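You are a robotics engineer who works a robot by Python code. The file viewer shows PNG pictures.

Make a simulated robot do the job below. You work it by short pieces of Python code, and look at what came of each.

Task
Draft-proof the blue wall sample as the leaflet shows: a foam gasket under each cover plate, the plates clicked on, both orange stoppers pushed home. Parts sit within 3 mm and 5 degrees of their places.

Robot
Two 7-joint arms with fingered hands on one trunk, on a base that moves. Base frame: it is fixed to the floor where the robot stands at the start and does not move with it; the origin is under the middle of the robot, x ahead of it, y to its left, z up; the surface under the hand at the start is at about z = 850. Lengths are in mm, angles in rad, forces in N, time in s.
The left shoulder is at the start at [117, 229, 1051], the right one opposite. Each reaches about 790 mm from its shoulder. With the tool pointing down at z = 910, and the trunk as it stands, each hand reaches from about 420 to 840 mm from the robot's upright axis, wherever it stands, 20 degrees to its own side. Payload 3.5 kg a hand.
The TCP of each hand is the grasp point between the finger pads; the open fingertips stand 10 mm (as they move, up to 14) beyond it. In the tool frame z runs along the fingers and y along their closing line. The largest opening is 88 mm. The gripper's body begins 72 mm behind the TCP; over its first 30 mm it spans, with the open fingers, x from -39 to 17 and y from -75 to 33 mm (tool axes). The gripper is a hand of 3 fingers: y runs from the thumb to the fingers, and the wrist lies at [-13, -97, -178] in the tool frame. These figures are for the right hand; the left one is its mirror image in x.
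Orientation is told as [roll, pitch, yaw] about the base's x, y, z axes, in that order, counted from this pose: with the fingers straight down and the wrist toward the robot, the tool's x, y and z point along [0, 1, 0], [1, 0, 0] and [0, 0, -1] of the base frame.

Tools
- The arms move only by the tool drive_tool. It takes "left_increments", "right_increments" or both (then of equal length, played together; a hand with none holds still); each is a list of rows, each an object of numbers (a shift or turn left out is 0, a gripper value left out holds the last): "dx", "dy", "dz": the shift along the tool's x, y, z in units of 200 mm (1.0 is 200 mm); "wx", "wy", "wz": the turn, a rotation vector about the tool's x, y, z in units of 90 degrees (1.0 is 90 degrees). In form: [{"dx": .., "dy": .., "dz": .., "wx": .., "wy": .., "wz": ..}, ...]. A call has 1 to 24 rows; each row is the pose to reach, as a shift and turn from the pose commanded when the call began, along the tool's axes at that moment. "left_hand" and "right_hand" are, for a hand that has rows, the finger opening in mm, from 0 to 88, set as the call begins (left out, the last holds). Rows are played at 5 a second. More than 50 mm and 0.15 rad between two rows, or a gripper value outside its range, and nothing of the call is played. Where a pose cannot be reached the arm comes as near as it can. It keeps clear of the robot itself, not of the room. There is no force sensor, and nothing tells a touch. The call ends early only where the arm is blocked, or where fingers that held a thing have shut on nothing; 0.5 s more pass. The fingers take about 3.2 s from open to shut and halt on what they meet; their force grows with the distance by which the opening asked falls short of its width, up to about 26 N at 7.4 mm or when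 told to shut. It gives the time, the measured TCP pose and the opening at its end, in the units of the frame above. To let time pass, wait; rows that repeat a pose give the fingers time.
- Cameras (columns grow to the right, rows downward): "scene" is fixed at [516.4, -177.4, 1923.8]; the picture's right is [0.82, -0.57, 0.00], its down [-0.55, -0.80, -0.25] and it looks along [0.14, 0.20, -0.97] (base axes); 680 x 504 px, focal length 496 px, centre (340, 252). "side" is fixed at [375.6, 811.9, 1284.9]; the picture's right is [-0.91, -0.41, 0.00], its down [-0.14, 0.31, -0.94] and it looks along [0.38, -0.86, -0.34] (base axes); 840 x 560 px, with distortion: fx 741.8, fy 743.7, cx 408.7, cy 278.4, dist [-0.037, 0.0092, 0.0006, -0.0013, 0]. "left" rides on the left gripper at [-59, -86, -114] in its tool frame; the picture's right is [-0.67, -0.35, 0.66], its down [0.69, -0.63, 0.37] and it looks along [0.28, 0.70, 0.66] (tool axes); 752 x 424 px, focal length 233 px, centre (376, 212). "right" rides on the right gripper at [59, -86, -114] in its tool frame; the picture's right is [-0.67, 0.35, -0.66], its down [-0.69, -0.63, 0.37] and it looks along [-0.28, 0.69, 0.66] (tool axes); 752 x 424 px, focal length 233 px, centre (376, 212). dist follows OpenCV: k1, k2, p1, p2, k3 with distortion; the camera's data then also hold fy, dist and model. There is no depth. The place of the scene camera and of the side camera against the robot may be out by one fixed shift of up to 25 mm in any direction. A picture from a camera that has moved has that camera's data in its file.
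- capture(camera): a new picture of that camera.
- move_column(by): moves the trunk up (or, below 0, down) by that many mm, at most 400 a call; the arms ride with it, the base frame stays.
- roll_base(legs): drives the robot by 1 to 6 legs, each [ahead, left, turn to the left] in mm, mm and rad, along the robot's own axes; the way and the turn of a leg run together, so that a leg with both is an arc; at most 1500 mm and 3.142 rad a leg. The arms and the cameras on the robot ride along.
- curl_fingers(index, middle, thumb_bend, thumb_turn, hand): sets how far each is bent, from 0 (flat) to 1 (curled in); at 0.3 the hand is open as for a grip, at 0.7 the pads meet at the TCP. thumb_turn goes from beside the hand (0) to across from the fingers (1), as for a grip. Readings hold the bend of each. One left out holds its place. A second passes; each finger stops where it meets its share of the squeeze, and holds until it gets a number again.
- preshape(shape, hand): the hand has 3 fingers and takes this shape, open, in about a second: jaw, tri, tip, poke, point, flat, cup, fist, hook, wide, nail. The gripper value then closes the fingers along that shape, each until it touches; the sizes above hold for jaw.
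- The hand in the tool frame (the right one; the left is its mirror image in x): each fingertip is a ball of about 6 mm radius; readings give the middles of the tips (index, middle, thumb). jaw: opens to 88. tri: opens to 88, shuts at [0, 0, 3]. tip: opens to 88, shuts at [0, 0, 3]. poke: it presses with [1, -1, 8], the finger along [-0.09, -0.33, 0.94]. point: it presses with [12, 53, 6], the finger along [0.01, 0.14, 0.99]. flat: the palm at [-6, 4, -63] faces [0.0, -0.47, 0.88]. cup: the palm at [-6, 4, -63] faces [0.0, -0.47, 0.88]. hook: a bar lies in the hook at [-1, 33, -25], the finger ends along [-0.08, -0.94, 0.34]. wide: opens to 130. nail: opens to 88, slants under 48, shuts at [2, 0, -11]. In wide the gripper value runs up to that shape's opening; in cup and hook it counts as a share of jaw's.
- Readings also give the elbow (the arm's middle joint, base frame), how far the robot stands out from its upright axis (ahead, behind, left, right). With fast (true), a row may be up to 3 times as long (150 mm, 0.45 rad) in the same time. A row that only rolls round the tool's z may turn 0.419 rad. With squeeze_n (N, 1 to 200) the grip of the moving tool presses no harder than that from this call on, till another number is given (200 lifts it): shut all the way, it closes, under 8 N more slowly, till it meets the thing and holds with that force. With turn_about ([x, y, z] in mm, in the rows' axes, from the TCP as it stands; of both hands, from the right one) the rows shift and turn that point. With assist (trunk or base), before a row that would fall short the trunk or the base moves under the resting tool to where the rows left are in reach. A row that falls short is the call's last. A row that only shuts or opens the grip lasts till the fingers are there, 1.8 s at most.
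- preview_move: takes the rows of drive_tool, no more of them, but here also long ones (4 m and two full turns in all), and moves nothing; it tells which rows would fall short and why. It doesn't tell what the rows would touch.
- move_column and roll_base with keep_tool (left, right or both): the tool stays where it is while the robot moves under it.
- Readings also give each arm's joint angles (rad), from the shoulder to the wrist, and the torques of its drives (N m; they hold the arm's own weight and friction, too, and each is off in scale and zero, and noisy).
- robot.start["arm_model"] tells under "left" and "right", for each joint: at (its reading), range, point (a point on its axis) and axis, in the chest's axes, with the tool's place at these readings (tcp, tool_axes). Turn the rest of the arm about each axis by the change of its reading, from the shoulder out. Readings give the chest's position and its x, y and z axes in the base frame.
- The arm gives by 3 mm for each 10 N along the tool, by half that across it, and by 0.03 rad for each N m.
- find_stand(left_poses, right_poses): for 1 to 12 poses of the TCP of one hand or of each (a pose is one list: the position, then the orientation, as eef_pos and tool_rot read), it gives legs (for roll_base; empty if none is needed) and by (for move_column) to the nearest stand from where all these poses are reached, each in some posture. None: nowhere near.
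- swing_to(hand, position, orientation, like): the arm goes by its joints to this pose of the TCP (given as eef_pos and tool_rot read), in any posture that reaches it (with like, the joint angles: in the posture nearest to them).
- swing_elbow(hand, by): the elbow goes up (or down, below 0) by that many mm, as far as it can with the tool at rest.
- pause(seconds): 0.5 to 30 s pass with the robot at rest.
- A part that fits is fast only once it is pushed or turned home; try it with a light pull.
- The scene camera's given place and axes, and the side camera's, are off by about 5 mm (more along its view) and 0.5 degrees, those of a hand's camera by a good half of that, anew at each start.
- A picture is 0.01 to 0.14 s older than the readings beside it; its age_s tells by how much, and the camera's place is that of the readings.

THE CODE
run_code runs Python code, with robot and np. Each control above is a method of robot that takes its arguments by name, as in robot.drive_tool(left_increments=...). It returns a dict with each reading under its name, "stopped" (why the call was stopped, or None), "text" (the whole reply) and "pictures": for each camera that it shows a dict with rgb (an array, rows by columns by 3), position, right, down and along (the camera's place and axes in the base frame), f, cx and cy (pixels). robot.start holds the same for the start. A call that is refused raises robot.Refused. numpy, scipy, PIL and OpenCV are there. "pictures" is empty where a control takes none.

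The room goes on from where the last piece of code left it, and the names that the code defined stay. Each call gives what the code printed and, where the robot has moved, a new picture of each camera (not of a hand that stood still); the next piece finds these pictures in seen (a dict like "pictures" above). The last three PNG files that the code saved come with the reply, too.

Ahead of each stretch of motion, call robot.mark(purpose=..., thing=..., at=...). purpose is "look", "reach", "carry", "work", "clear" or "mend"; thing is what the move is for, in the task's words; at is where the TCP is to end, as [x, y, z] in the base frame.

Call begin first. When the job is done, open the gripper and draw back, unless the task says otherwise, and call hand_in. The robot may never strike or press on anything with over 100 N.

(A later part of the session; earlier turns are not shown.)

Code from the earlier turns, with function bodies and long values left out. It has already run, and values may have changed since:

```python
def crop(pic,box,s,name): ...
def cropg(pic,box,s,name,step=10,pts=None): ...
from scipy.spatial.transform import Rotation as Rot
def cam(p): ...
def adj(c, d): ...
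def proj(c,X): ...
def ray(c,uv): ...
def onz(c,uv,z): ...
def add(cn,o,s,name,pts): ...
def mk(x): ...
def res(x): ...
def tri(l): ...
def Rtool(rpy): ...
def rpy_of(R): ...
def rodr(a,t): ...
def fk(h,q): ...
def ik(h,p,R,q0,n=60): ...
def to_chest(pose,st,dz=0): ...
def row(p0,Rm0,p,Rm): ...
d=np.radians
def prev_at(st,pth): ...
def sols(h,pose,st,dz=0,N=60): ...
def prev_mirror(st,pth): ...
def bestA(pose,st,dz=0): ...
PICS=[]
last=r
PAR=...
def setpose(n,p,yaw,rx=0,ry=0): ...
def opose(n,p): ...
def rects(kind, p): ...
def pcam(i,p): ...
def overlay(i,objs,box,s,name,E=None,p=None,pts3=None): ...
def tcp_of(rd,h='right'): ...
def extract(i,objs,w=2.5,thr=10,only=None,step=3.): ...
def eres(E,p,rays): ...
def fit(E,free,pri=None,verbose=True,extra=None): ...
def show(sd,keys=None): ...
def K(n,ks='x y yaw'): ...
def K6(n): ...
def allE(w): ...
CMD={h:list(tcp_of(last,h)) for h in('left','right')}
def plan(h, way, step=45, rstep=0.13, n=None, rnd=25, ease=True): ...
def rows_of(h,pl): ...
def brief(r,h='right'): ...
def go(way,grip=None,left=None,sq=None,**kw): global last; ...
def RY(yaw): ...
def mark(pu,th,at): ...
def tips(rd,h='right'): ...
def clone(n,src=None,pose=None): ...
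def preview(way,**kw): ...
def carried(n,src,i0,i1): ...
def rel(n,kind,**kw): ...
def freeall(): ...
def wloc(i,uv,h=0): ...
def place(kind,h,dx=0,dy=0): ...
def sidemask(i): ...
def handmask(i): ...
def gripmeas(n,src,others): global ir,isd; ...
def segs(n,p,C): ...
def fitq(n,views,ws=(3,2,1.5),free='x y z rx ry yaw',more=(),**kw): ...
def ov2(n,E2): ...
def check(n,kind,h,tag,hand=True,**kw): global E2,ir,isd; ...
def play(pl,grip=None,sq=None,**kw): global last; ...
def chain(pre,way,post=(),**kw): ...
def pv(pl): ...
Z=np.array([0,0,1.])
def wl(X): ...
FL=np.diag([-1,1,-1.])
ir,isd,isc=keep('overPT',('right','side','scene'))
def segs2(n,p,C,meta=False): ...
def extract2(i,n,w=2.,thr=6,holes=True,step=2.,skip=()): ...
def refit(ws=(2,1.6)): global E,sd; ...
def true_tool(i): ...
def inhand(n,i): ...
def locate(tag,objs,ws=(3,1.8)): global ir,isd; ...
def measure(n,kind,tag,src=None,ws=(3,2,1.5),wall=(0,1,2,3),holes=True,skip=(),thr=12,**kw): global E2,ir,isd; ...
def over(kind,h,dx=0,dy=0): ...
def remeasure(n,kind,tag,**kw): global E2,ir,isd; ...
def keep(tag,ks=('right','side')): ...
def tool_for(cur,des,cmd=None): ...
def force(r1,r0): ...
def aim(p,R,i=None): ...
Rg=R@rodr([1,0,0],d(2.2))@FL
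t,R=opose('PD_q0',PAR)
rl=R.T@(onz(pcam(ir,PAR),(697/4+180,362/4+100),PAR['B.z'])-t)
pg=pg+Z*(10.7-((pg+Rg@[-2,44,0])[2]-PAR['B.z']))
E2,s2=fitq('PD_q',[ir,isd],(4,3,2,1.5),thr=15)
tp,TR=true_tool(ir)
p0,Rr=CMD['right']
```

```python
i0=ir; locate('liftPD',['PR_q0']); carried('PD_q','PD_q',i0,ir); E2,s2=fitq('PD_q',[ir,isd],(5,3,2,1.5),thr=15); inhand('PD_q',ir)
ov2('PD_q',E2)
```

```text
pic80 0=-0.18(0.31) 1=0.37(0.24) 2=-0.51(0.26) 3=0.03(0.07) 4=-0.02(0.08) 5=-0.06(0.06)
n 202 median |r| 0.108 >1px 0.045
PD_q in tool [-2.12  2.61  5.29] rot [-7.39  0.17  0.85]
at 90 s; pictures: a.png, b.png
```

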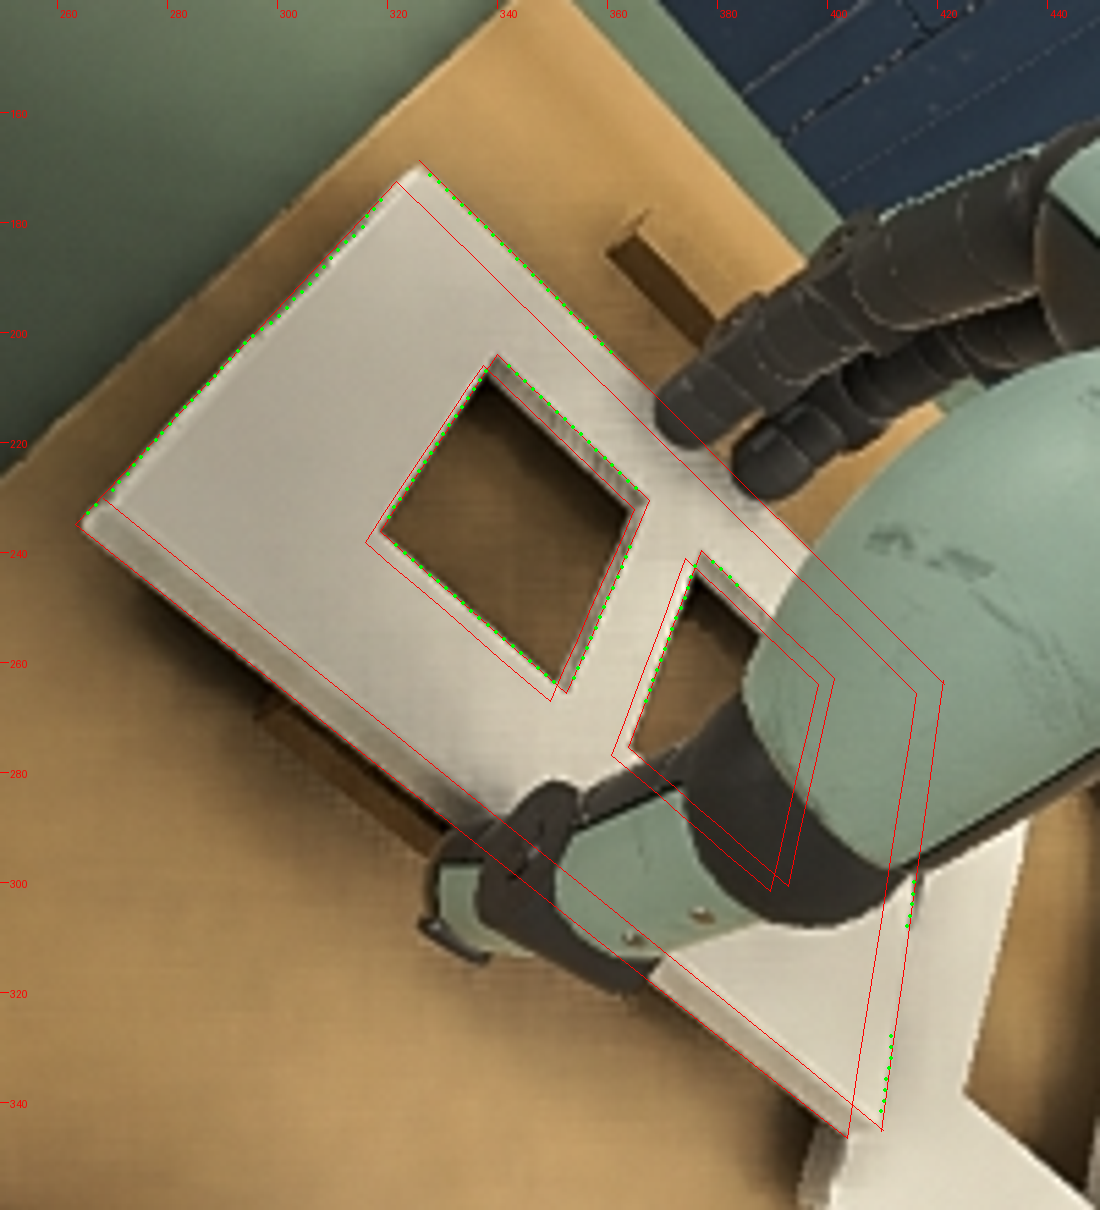

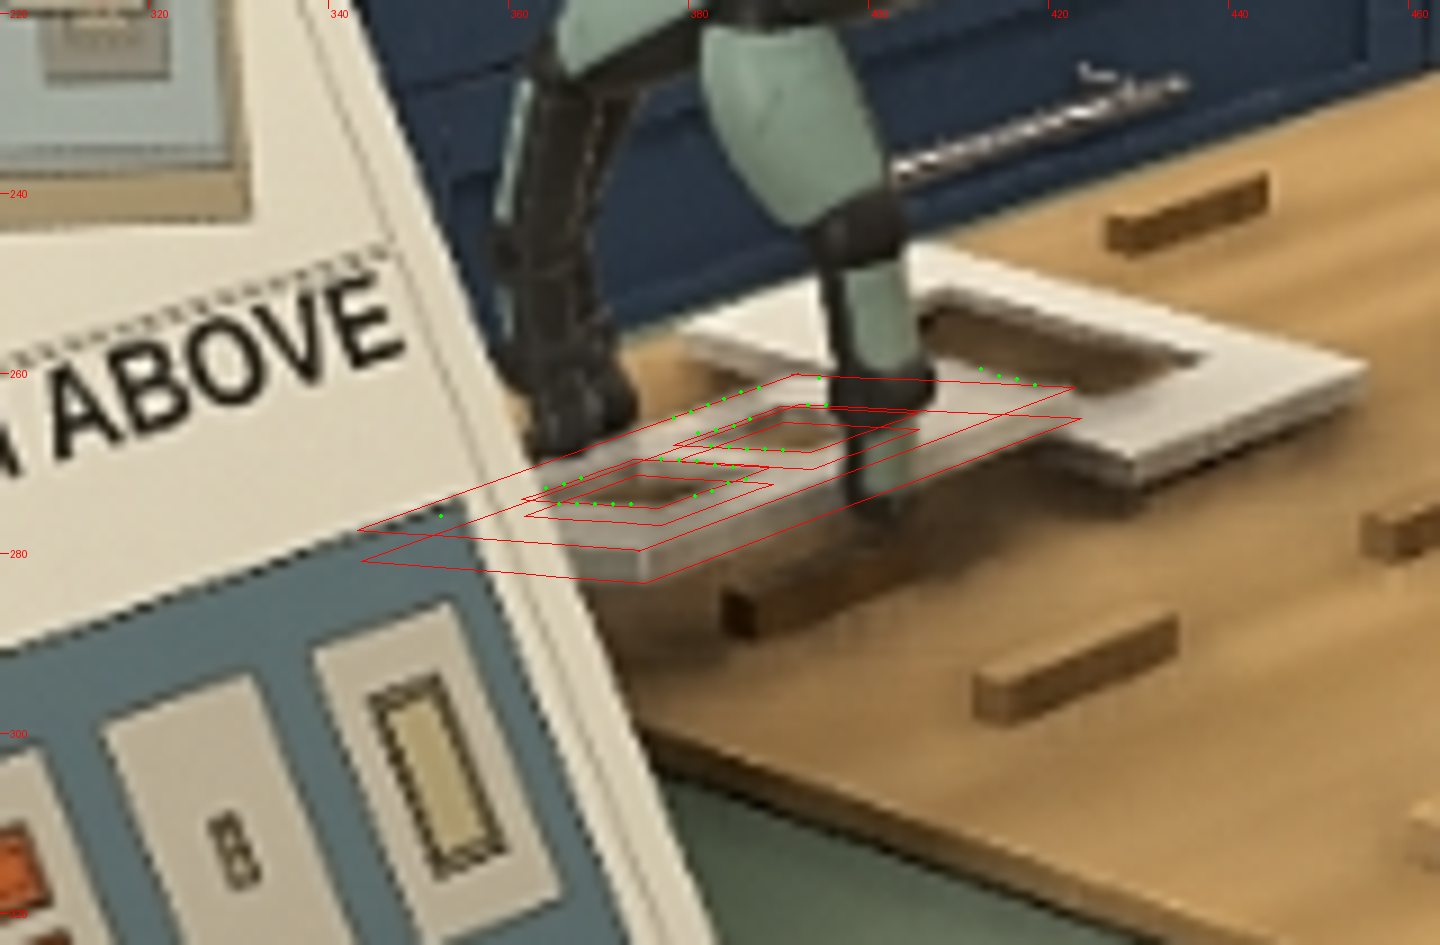

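```python
def fresh(ks=('right','side')):
    global last
    for k in ks:
        c=robot.capture(camera=k); seen[k]=c['pictures'][k]
    if 'right_eef_pos' in c: last=c
    return c
c=fresh(); print(c['text'][:200]); brief(last)
locate('liftPD2',['PR_q0']); E2,s2=fitq('PD_q',[ir,isd],(5,3,2,1.5),thr=15); inhand('PD_q',ir); show(s2)
ov2('PD_q',E2); print(proj(pcam(isd,PAR),opose('PD_q',PAR)[0]).astype(int)-[80,50])
cropg(seen['side'],(365,275,425,305),22,'c.png',5)
```

```text
taken
t 89.9 stopped None pos [ 854.  -184.6  882.9] rpy [ -0.06   3.32 -18.22] err [-0.34 -1.01  0.15] [-0.26 -0.09 -0.19] w 62.2 tips [[5.3, 33.6, 4.1], [-9.0, 36.7, 2.5], [0.4, -37.7, 2.7]] 
   q [2.213, 1.627, -2.079, 1.738, 1.637, -1.157, 1.522] tau [9.19, -1.43, 5.8, -1.81, -0.31, 0.06, 0.06] elbow [524.6, -316.8, 1143.8] chest [241.1, 124.1, 1030.4]
pic82 0=-0.17(0.30) 1=0.37(0.24) 2=-0.51(0.26) 3=0.03(0.07) 4=-0.02(0.08) 5=-0.06(0.06)
n 203 median |r| 0.105 >1px 0.049
PD_q in tool [-2.12  2.61  5.3 ] rot [-7.39  0.16  0.85]
PD_q x=855.21(0.16) y=-187.89(0.12) z=878.20(0.17) rx=-10.70(0.22) ry=0.20(0.23) yaw=-107.46(0.26)
[304 219]
at 90 s; pictures: a.png, b.png, c.png
```

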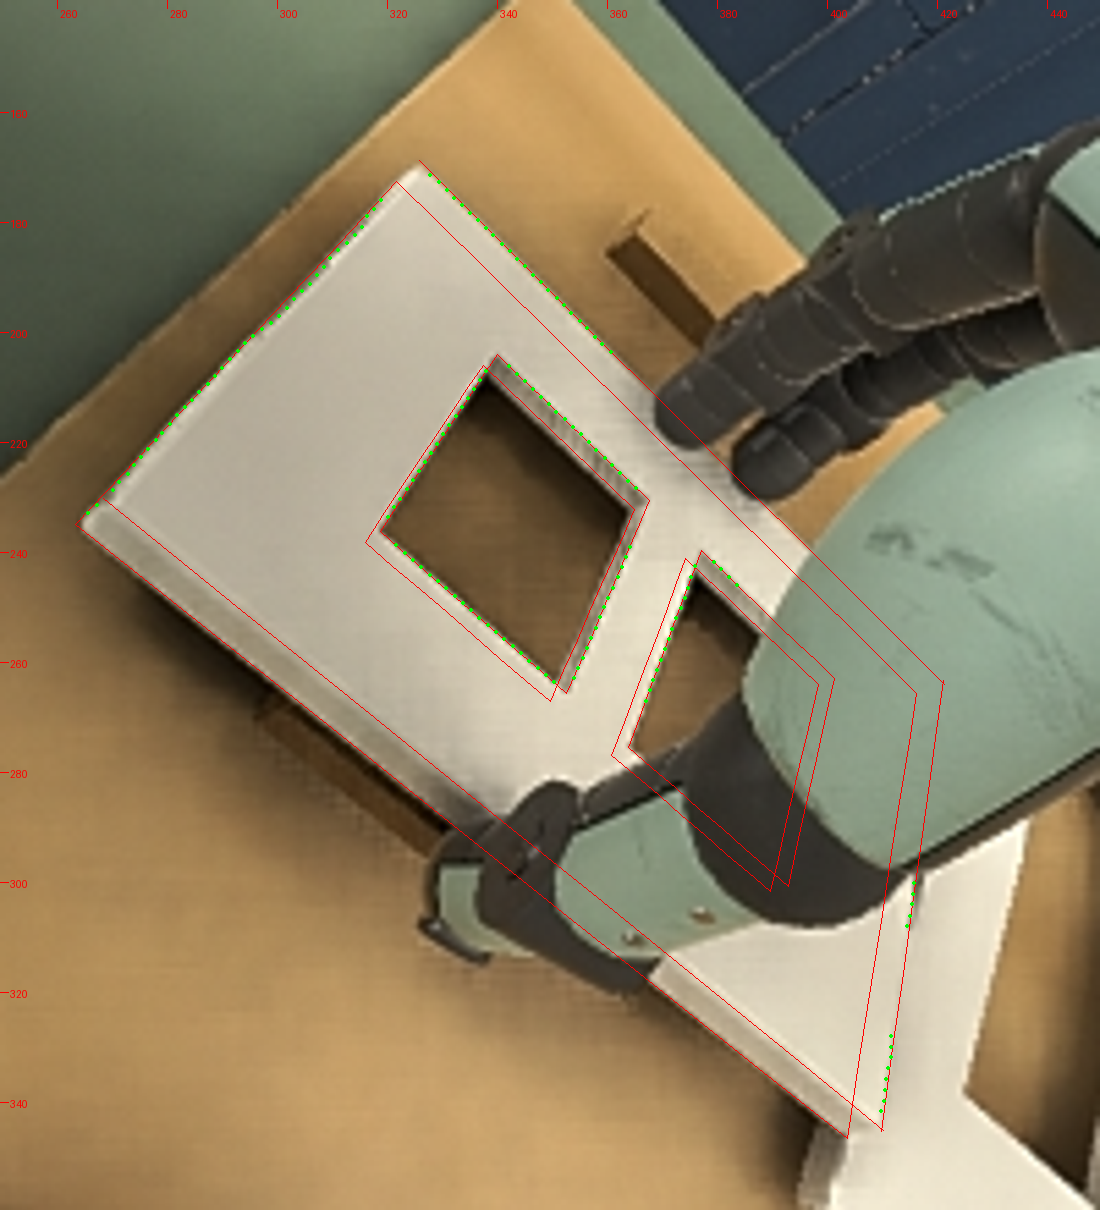

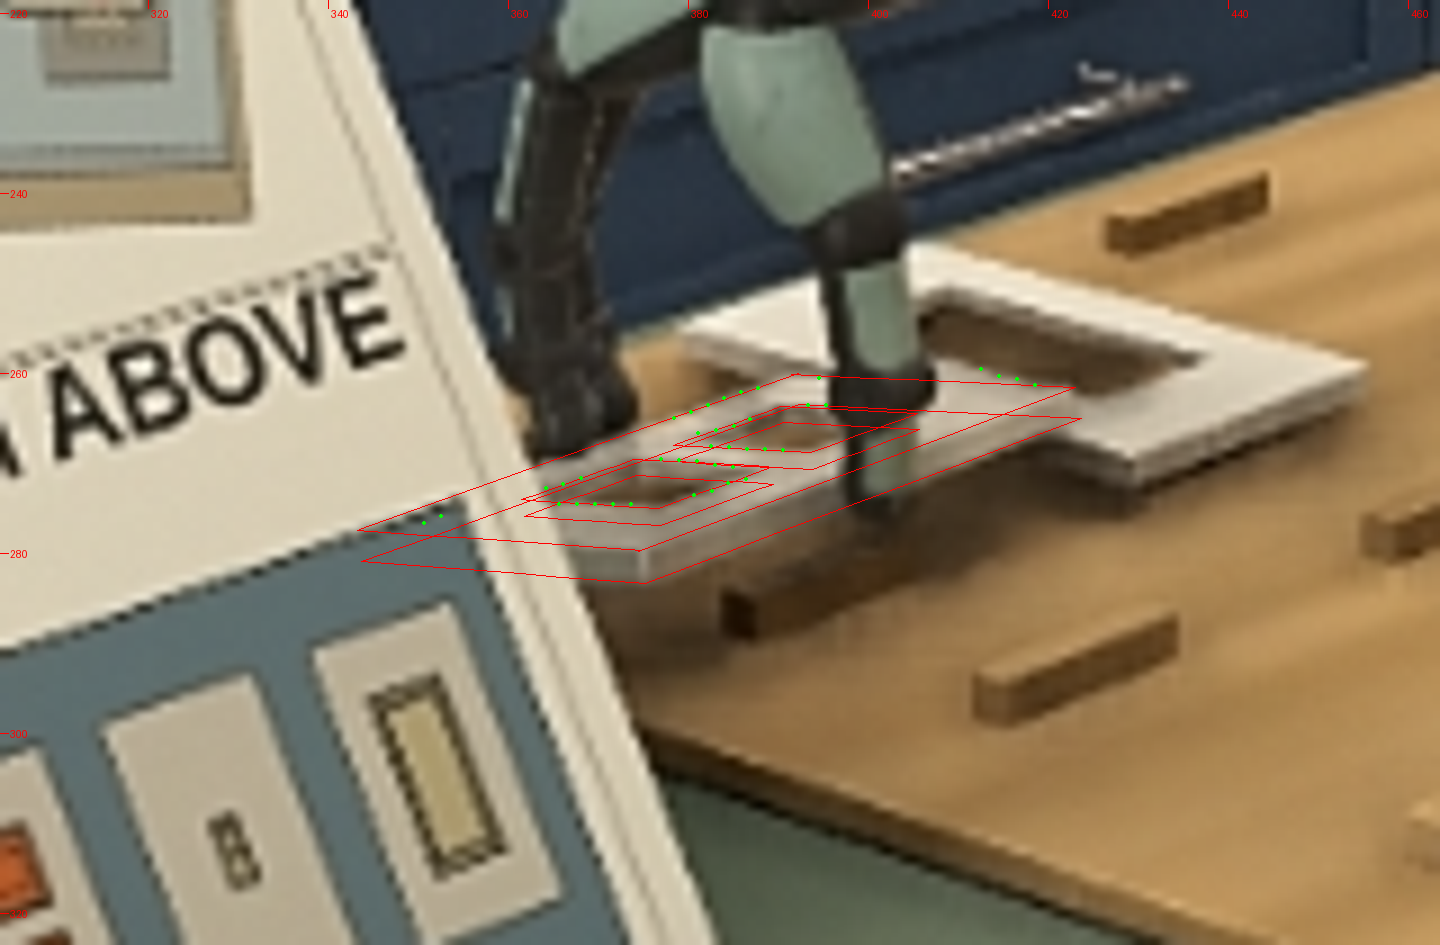

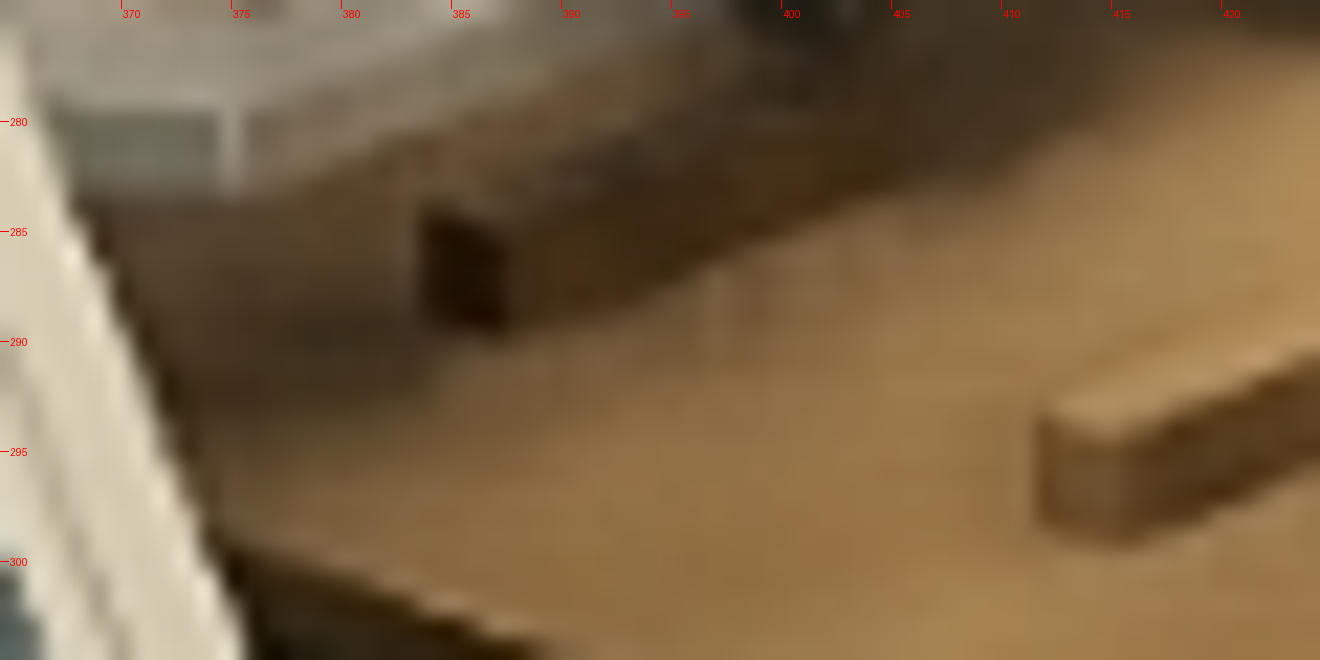

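```python
def bl(i,uv,h=0):
    t,R=opose('B',PAR); return (R.T@(onz(pcam(i,PAR),uv,t[2]+h)-t))[:2]
print('side: far-left, near-left, near-right bottoms',[bl(isd,np.array(p)/22+[365,275]) for p in [(420,318),(506,340),(900,185)]])
print('side tops',[bl(isd,np.array(p)/22+[365,275],9.5) for p in [(420,203),(506,224)]])
print('hand near-left bottom',bl(ir,np.array((255,721))/5.5+[250,140]),'far rail',bl(ir,np.array((607,253))/5.5+[250,140]),bl(ir,np.array((637,229))/5.5+[250,140],9.5),bl(ir,np.array((651,210))/5.5+[250,140],9.5))
u=proj(pcam(57,PAR),np.array([767,-381,893.]))
tB,RB=opose('B',PAR); print('plates',RB.T@(opose('PR_q0',PAR)[0]-tB),RB.T@(opose('PD_q',PAR)[0]-tB))
print('gasket rail (pic49) top corners',[bl(49,np.array(p)/4.5+[200,130],9.5) for p in [(278,921),(557,1018),(538,1076),(246,992)]])
cropg(PICS[77][2],(420,230,520,280),14,'c.png',10)
```

```text
side: far-left, near-left, near-right bottoms [array([ 34.32, 160.65]), array([ 26.8 , 159.72]), array([ 26.97, 117.84])]
side tops [array([ 32.8 , 162.11]), array([ 25.4 , 161.09])]
hand near-left bottom [ 25.91 161.5 ] far rail [118.54 161.18] [117.51 161.87] [122.83 161.87]
plates [75.05 35.   13.01] [ 58.51 134.77  20.17]
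gasket rail (pic49) top corners [array([-24.79, -48.08]), array([-24.98, -91.44]), array([-32.17, -91.67]), array([-32.78, -48.5 ])]
at 90 s; pictures: c.png
```

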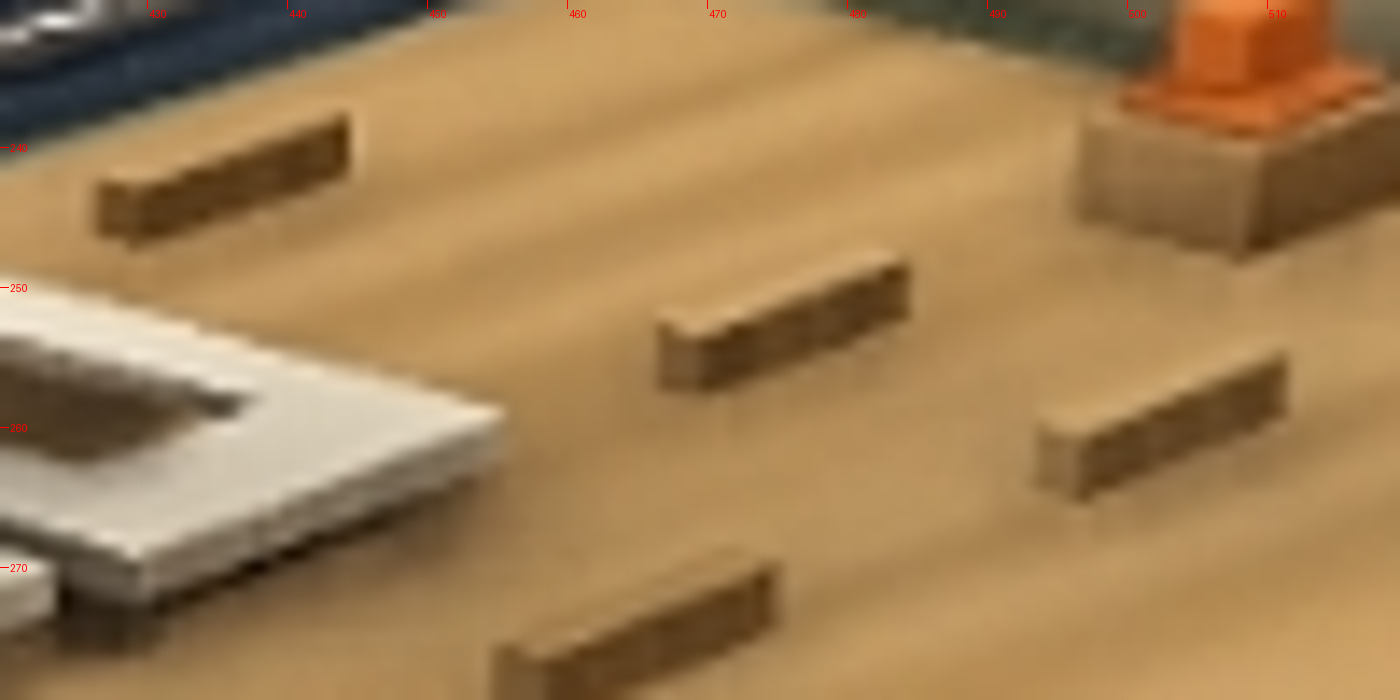

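```python
IFREE=ir
def onrail(h,x=29.,y=137.5): return tB+RB@np.array([x,y,h]),RB@rodr([0,0,1],d(-90))
cur=opose('PD_q',PAR); a=tool_for(cur,onrail(17.5)); b=tool_for(cur,onrail(13.8))
mark('mend','cover plate for the outlet',b[0])
pl=chain([],[a],[b],n=5)
if pv(pl): r=play(pl)
```

```text
6 every row is in reach
t 91.3 stopped None pos [ 826.2 -171.4  875.1] rpy [  0.34  -7.28 -18.62] err [-0.24  0.13 -0.79] [ 0.24 -0.15  0.14] w 62.2 tips [[5.3, 33.6, 4.1], [-9.0, 36.7, 2.5], [0.4, -37.7, 2.7]] 
   q [2.199, 1.719, -2.086, 2.025, 1.272, -1.222, 1.89] tau [8.14, -1.48, 5.87, -1.52, -0.33, -0.03, 0.03] elbow [506.3, -331.9, 1139.8] chest [241.0, 124.1, 1030.4]
at 91 s; pictures: scene, right, side
```

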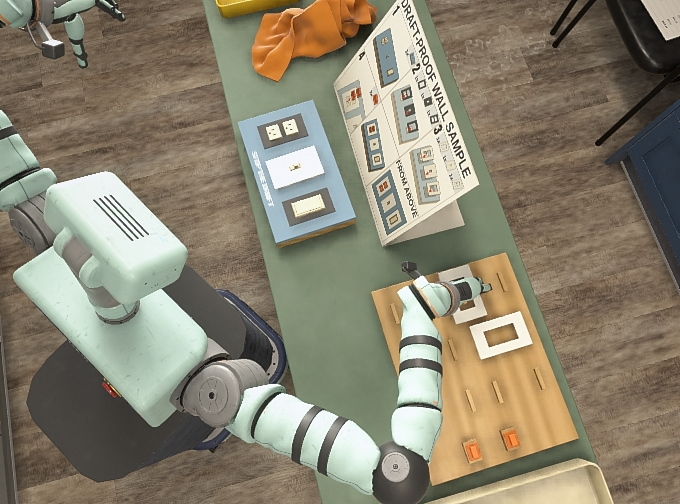

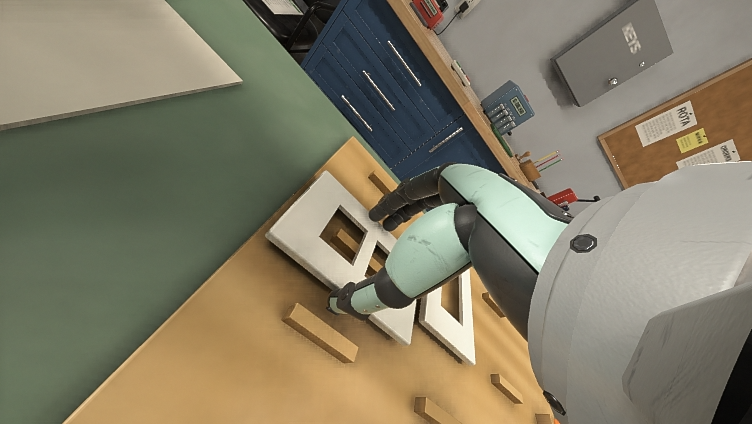

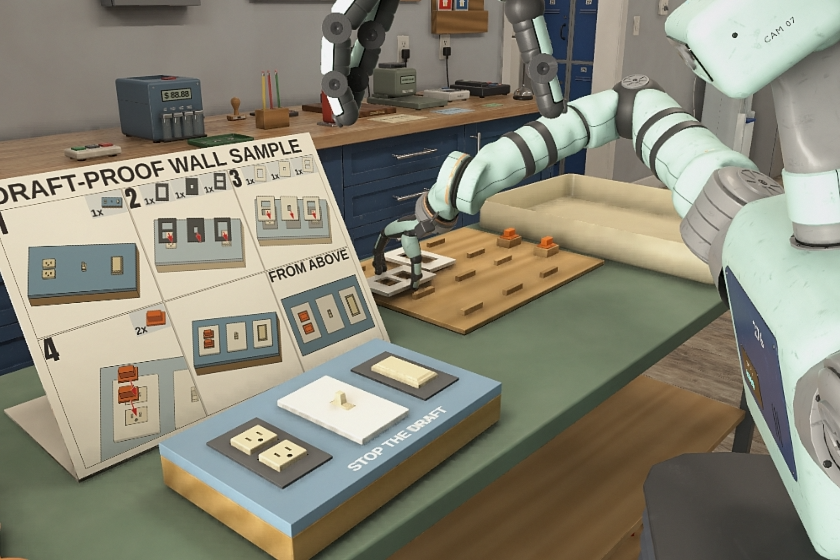

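```python
def relB(n):
    t,R=opose(n,PAR); print(n,'on board',RB.T@(t-tB),Rot.from_matrix(onrail(0)[1].T@R).as_euler('xyz',degrees=True))
i0=ir; locate('railPD',['PR_q0']); carried('PD_q','PD_q',i0,ir); E2,s2=fitq('PD_q',[ir,isd],(5,3,2,1.5),thr=15); inhand('PD_q',ir); relB('PD_q')
ov2('PD_q',E2)
```

```text
pic84 0=-0.02(0.32) 1=0.42(0.25) 2=-0.71(0.32) 3=0.11(0.07) 4=-0.05(0.08) 5=-0.06(0.07)
n 218 median |r| 0.18 >1px 0.014
PD_q in tool [-1.85  2.08  4.5 ] rot [-7.72  0.48  1.35]
PD_q on board [ 27.88 139.17  14.37] [-0.39  0.51  0.85]
at 91 s; pictures: a.png, b.png
```

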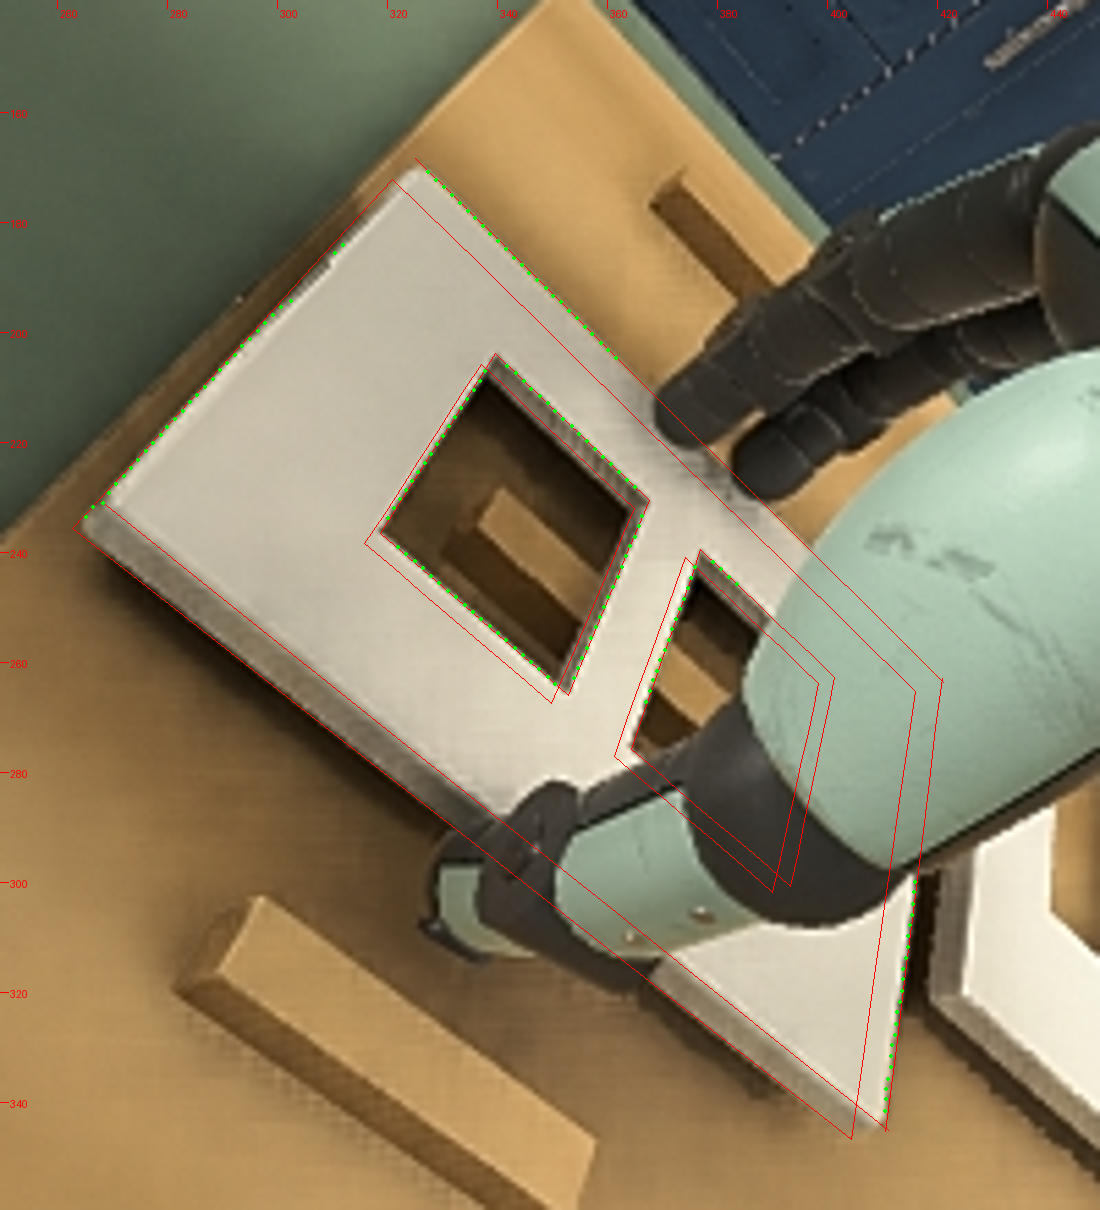

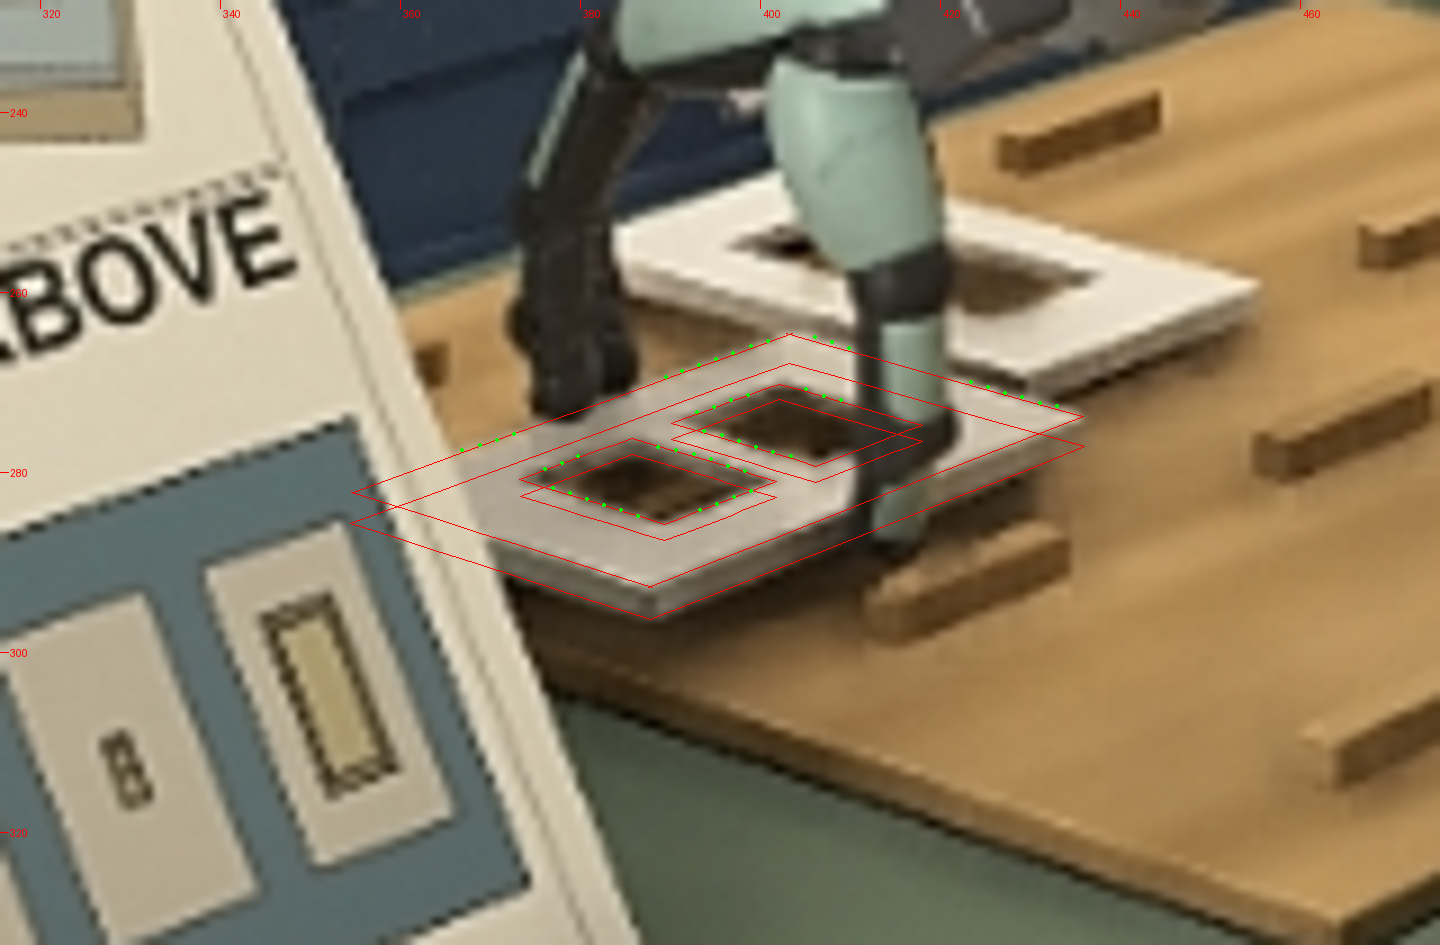

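```python
e=[bl(ir,np.array(p)/5.5+[250,140],9.5) for p in [(500,487),(475,525)]]; print(e)
xr=(e[0][0]+e[1][0])/2; dx=np.clip(xr-(RB.T@(opose('PD_q',PAR)[0]-tB))[0],-1.5,1.5); print(dx)
p0,Rr=CMD['right']; p1=p0+RB@np.array([dx*.8,0,-1.3])
r=play([(p1,Rr)])
r=play([(p1,Rr),(p1+RB@np.array([2.,0,0]),Rr)],grip=75)
```

```text
[array([ 32.53, 162.02]), array([ 25.09, 162.32])]
0.9333705098060321
t 91.8 stopped None pos [ 826.2 -171.9  877.6] rpy [  0.23  -7.28 -18.62] err [-0.95 -0.14  3.01] [ 0.13 -0.12  0.13] w 62.2 tips [[5.3, 33.6, 4.1], [-9.0, 36.7, 2.5], [0.4, -37.7, 2.7]] 
   q [2.197, 1.719, -2.086, 2.019, 1.271, -1.216, 1.885] tau [7.76, -1.26, 5.39, -1.48, -0.27, -0.16, 0.02] elbow [504.8, -332.1, 1134.9] chest [240.8, 124.2, 1030.4]
t 93.5 stopped None pos [ 829.9 -172.9  874.8] rpy [  0.23  -7.28 -18.62] err [ 0.85 -0.52  0.21] [ 0.13 -0.12  0.13] w 76.5 tips [[5.2, 43.8, 3.7], [-9.0, 43.0, 3.7], [-0.5, -44.3, 3.0]] 
   q [2.194, 1.714, -2.086, 2.012, 1.271, -1.211, 1.883] tau [8.64, -1.36, 5.87, -1.0, -0.37, -0.16, 0.09] elbow [507.0, -329.8, 1137.4] chest [241.0, 124.1, 1030.4]
at 93 s; pictures: scene, right, side
```

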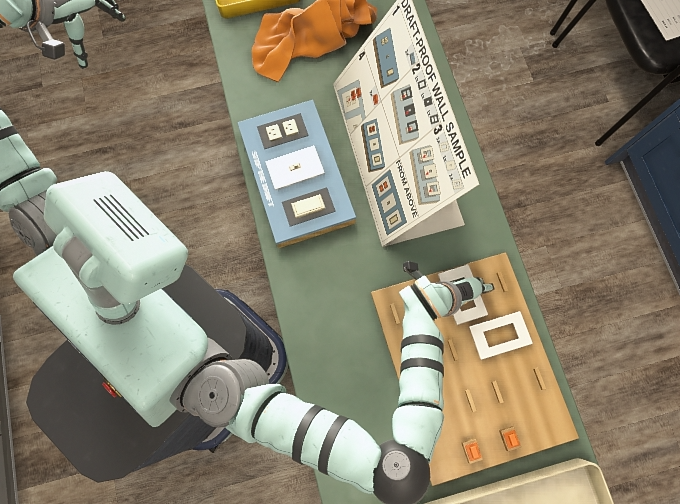

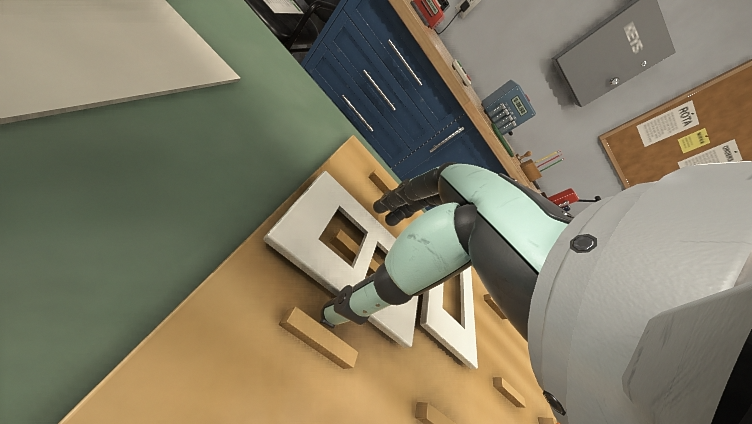

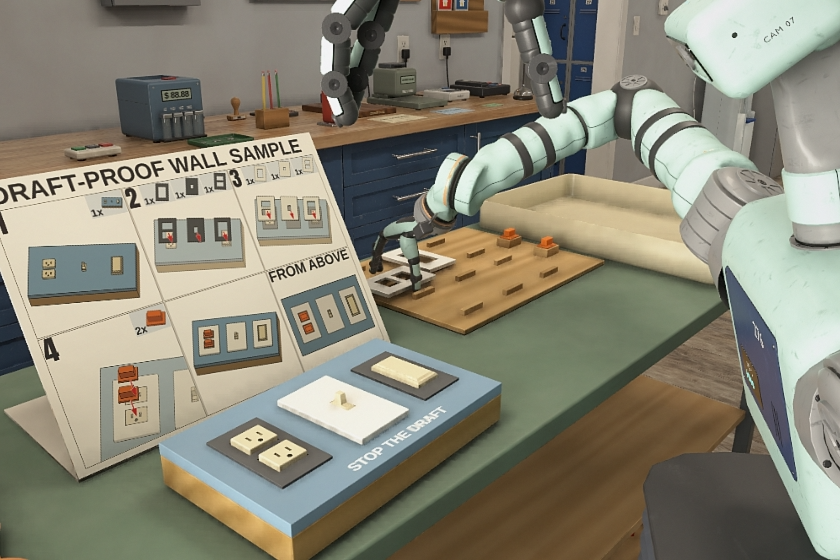

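```python
locate('railPD2',['PR_q0']); PAR['PD_q.z']-=1; E2,s2=fitq('PD_q',[ir,isd],(5,3,2,1.5),thr=15); inhand('PD_q',ir); relB('PD_q')
ov2('PD_q',E2)
```

```text
pic86 0=0.23(0.32) 1=0.95(0.24) 2=0.03(0.30) 3=0.11(0.07) 4=-0.05(0.08) 5=-0.07(0.07)
n 242 median |r| 0.067 >1px 0.037
PD_q in tool [-2.2   0.72  3.85] rot [-7.31  0.16  1.73]
PD_q on board [ 29.2  138.27  12.76] [-0.12  0.11  1.27]
at 93 s; pictures: a.png, b.png
```

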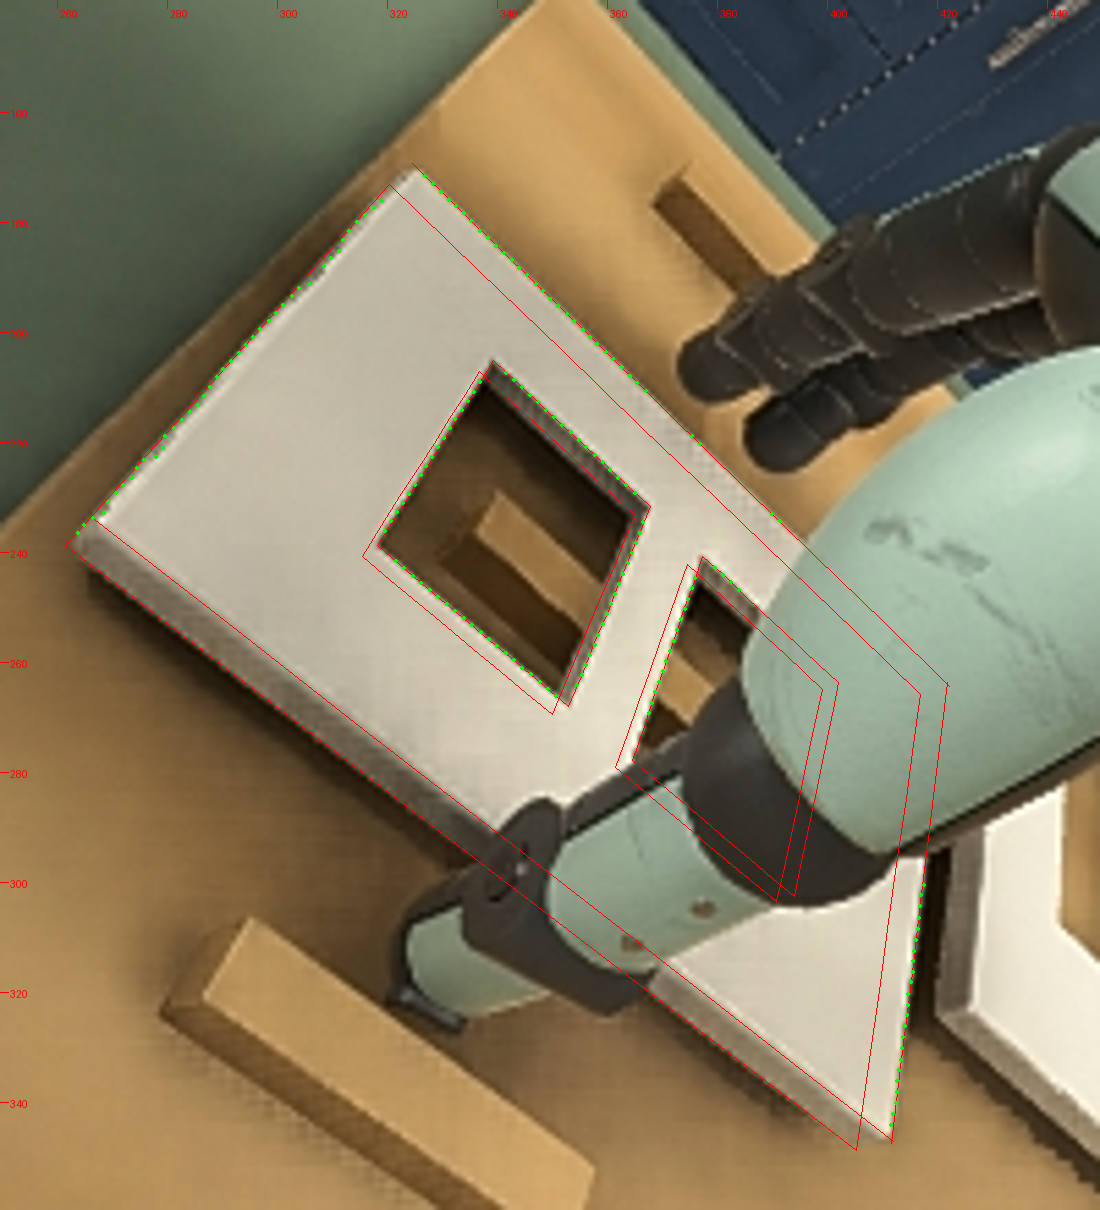

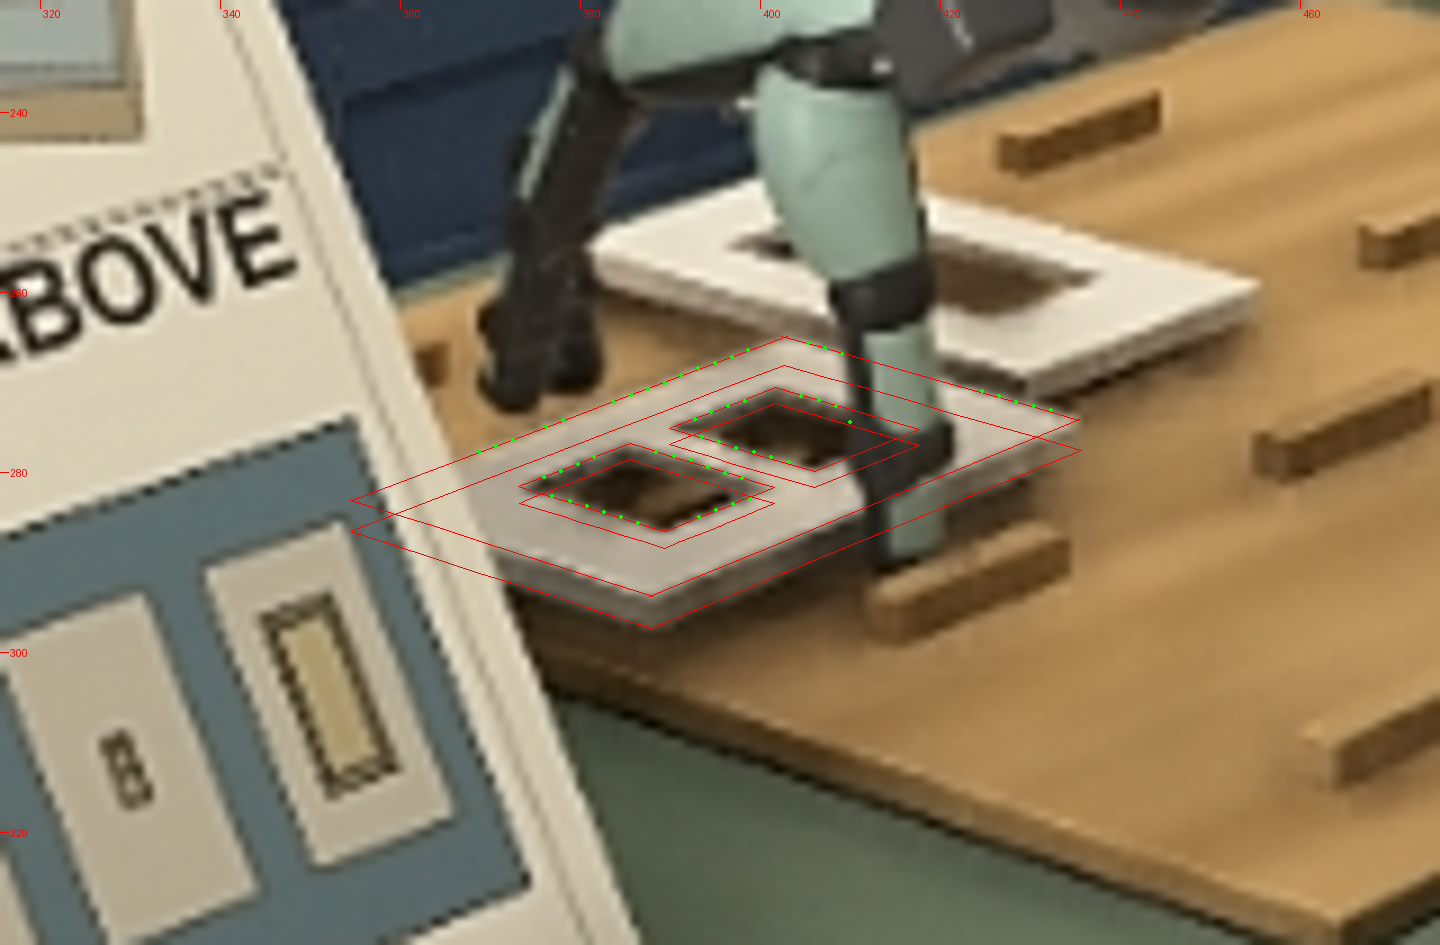

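```python
IFREE=ir; t,R=opose('PD_q',PAR); yawp=np.degrees(rpy_of(R@FL)[2]); Rg=RY(yawp)
g=aim(t+R@np.array([-1.3,.3,.6]),Rg)
r=play(chain([],[g],n=3))
r=play([g,g],grip=0,sq=7.5)
```

```text
t 94.3 stopped None pos [ 828.8 -173.5  872.6] rpy [  0.17  -0.34 -16.84] err [-1.33  0.16  1.25] [ 0.18 -0.4   0.13] w 76.5 tips [[5.2, 43.8, 3.7], [-9.0, 43.0, 3.7], [-0.5, -44.3, 3.0]] 
   q [2.199, 1.695, -2.075, 1.916, 1.461, -1.168, 1.681] tau [8.24, -0.72, 5.99, -1.49, -0.32, 0.03, 0.04] elbow [511.3, -325.4, 1136.9] chest [241.1, 124.2, 1030.4]
t 95.6 stopped None pos [ 828.8 -173.4  872.6] rpy [  0.17  -0.34 -16.84] err [-1.33  0.26  1.25] [ 0.18 -0.4   0.13] w 69.4 tips [[4.3, 38.0, 3.3], [-9.1, 39.4, 2.8], [-0.1, -40.4, 2.6]] 
   q [2.197, 1.695, -2.075, 1.916, 1.459, -1.166, 1.682] tau [8.51, -1.22, 5.79, -1.44, -0.31, -0.01, 0.03] elbow [511.3, -325.4, 1136.9] chest [241.0, 124.2, 1030.4]
at 96 s; pictures: scene, right, side
```

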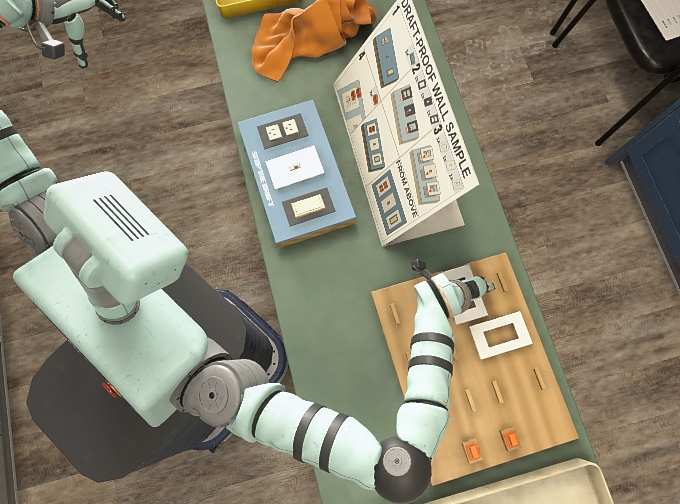

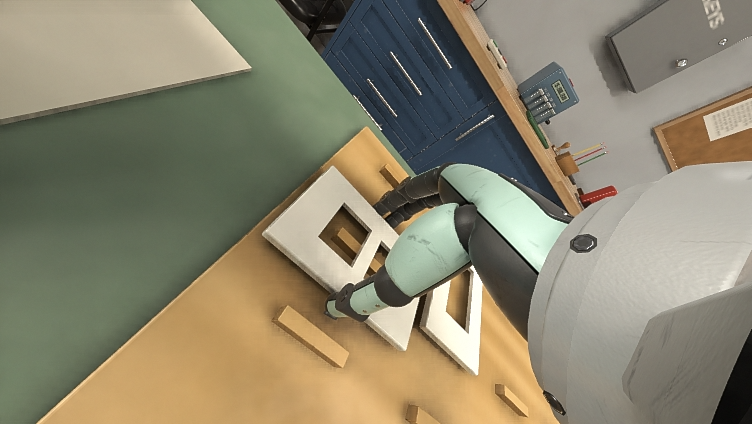

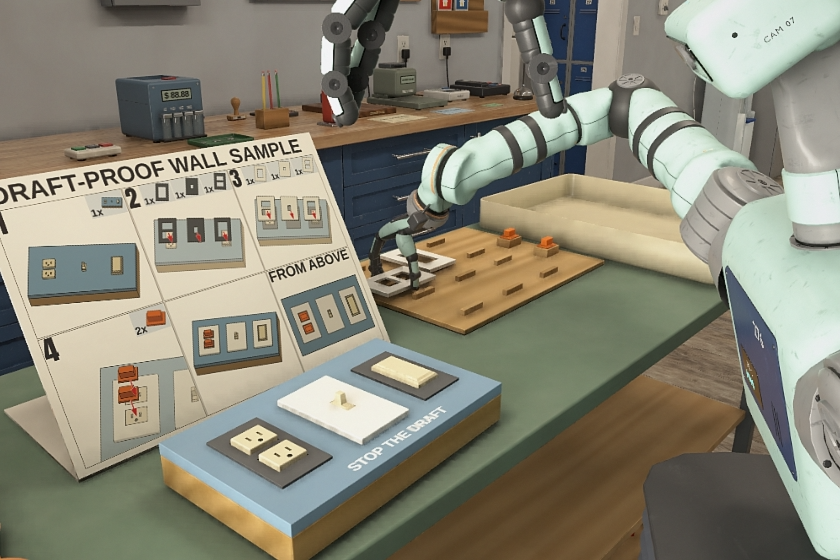

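```python
locate('gripPD2',['PR_q0']); E2,s2=fitq('PD_q',[ir,isd],(5,3,2,1.5),thr=15); inhand('PD_q',ir); relB('PD_q')
ov2('PD_q',E2)
```

```text
pic88 0=-0.20(0.32) 1=-0.19(0.23) 2=-0.17(0.29) 3=-0.02(0.07) 4=0.01(0.08) 5=-0.06(0.06)
n 239 median |r| 0.093 >1px 0.017
PD_q in tool [-1.66 -0.05  1.38] rot [-0.56  0.66 -0.85]
PD_q on board [ 29.26 138.13  12.87] [-0.1   0.78  0.44]
at 96 s; pictures: a.png, b.png
```

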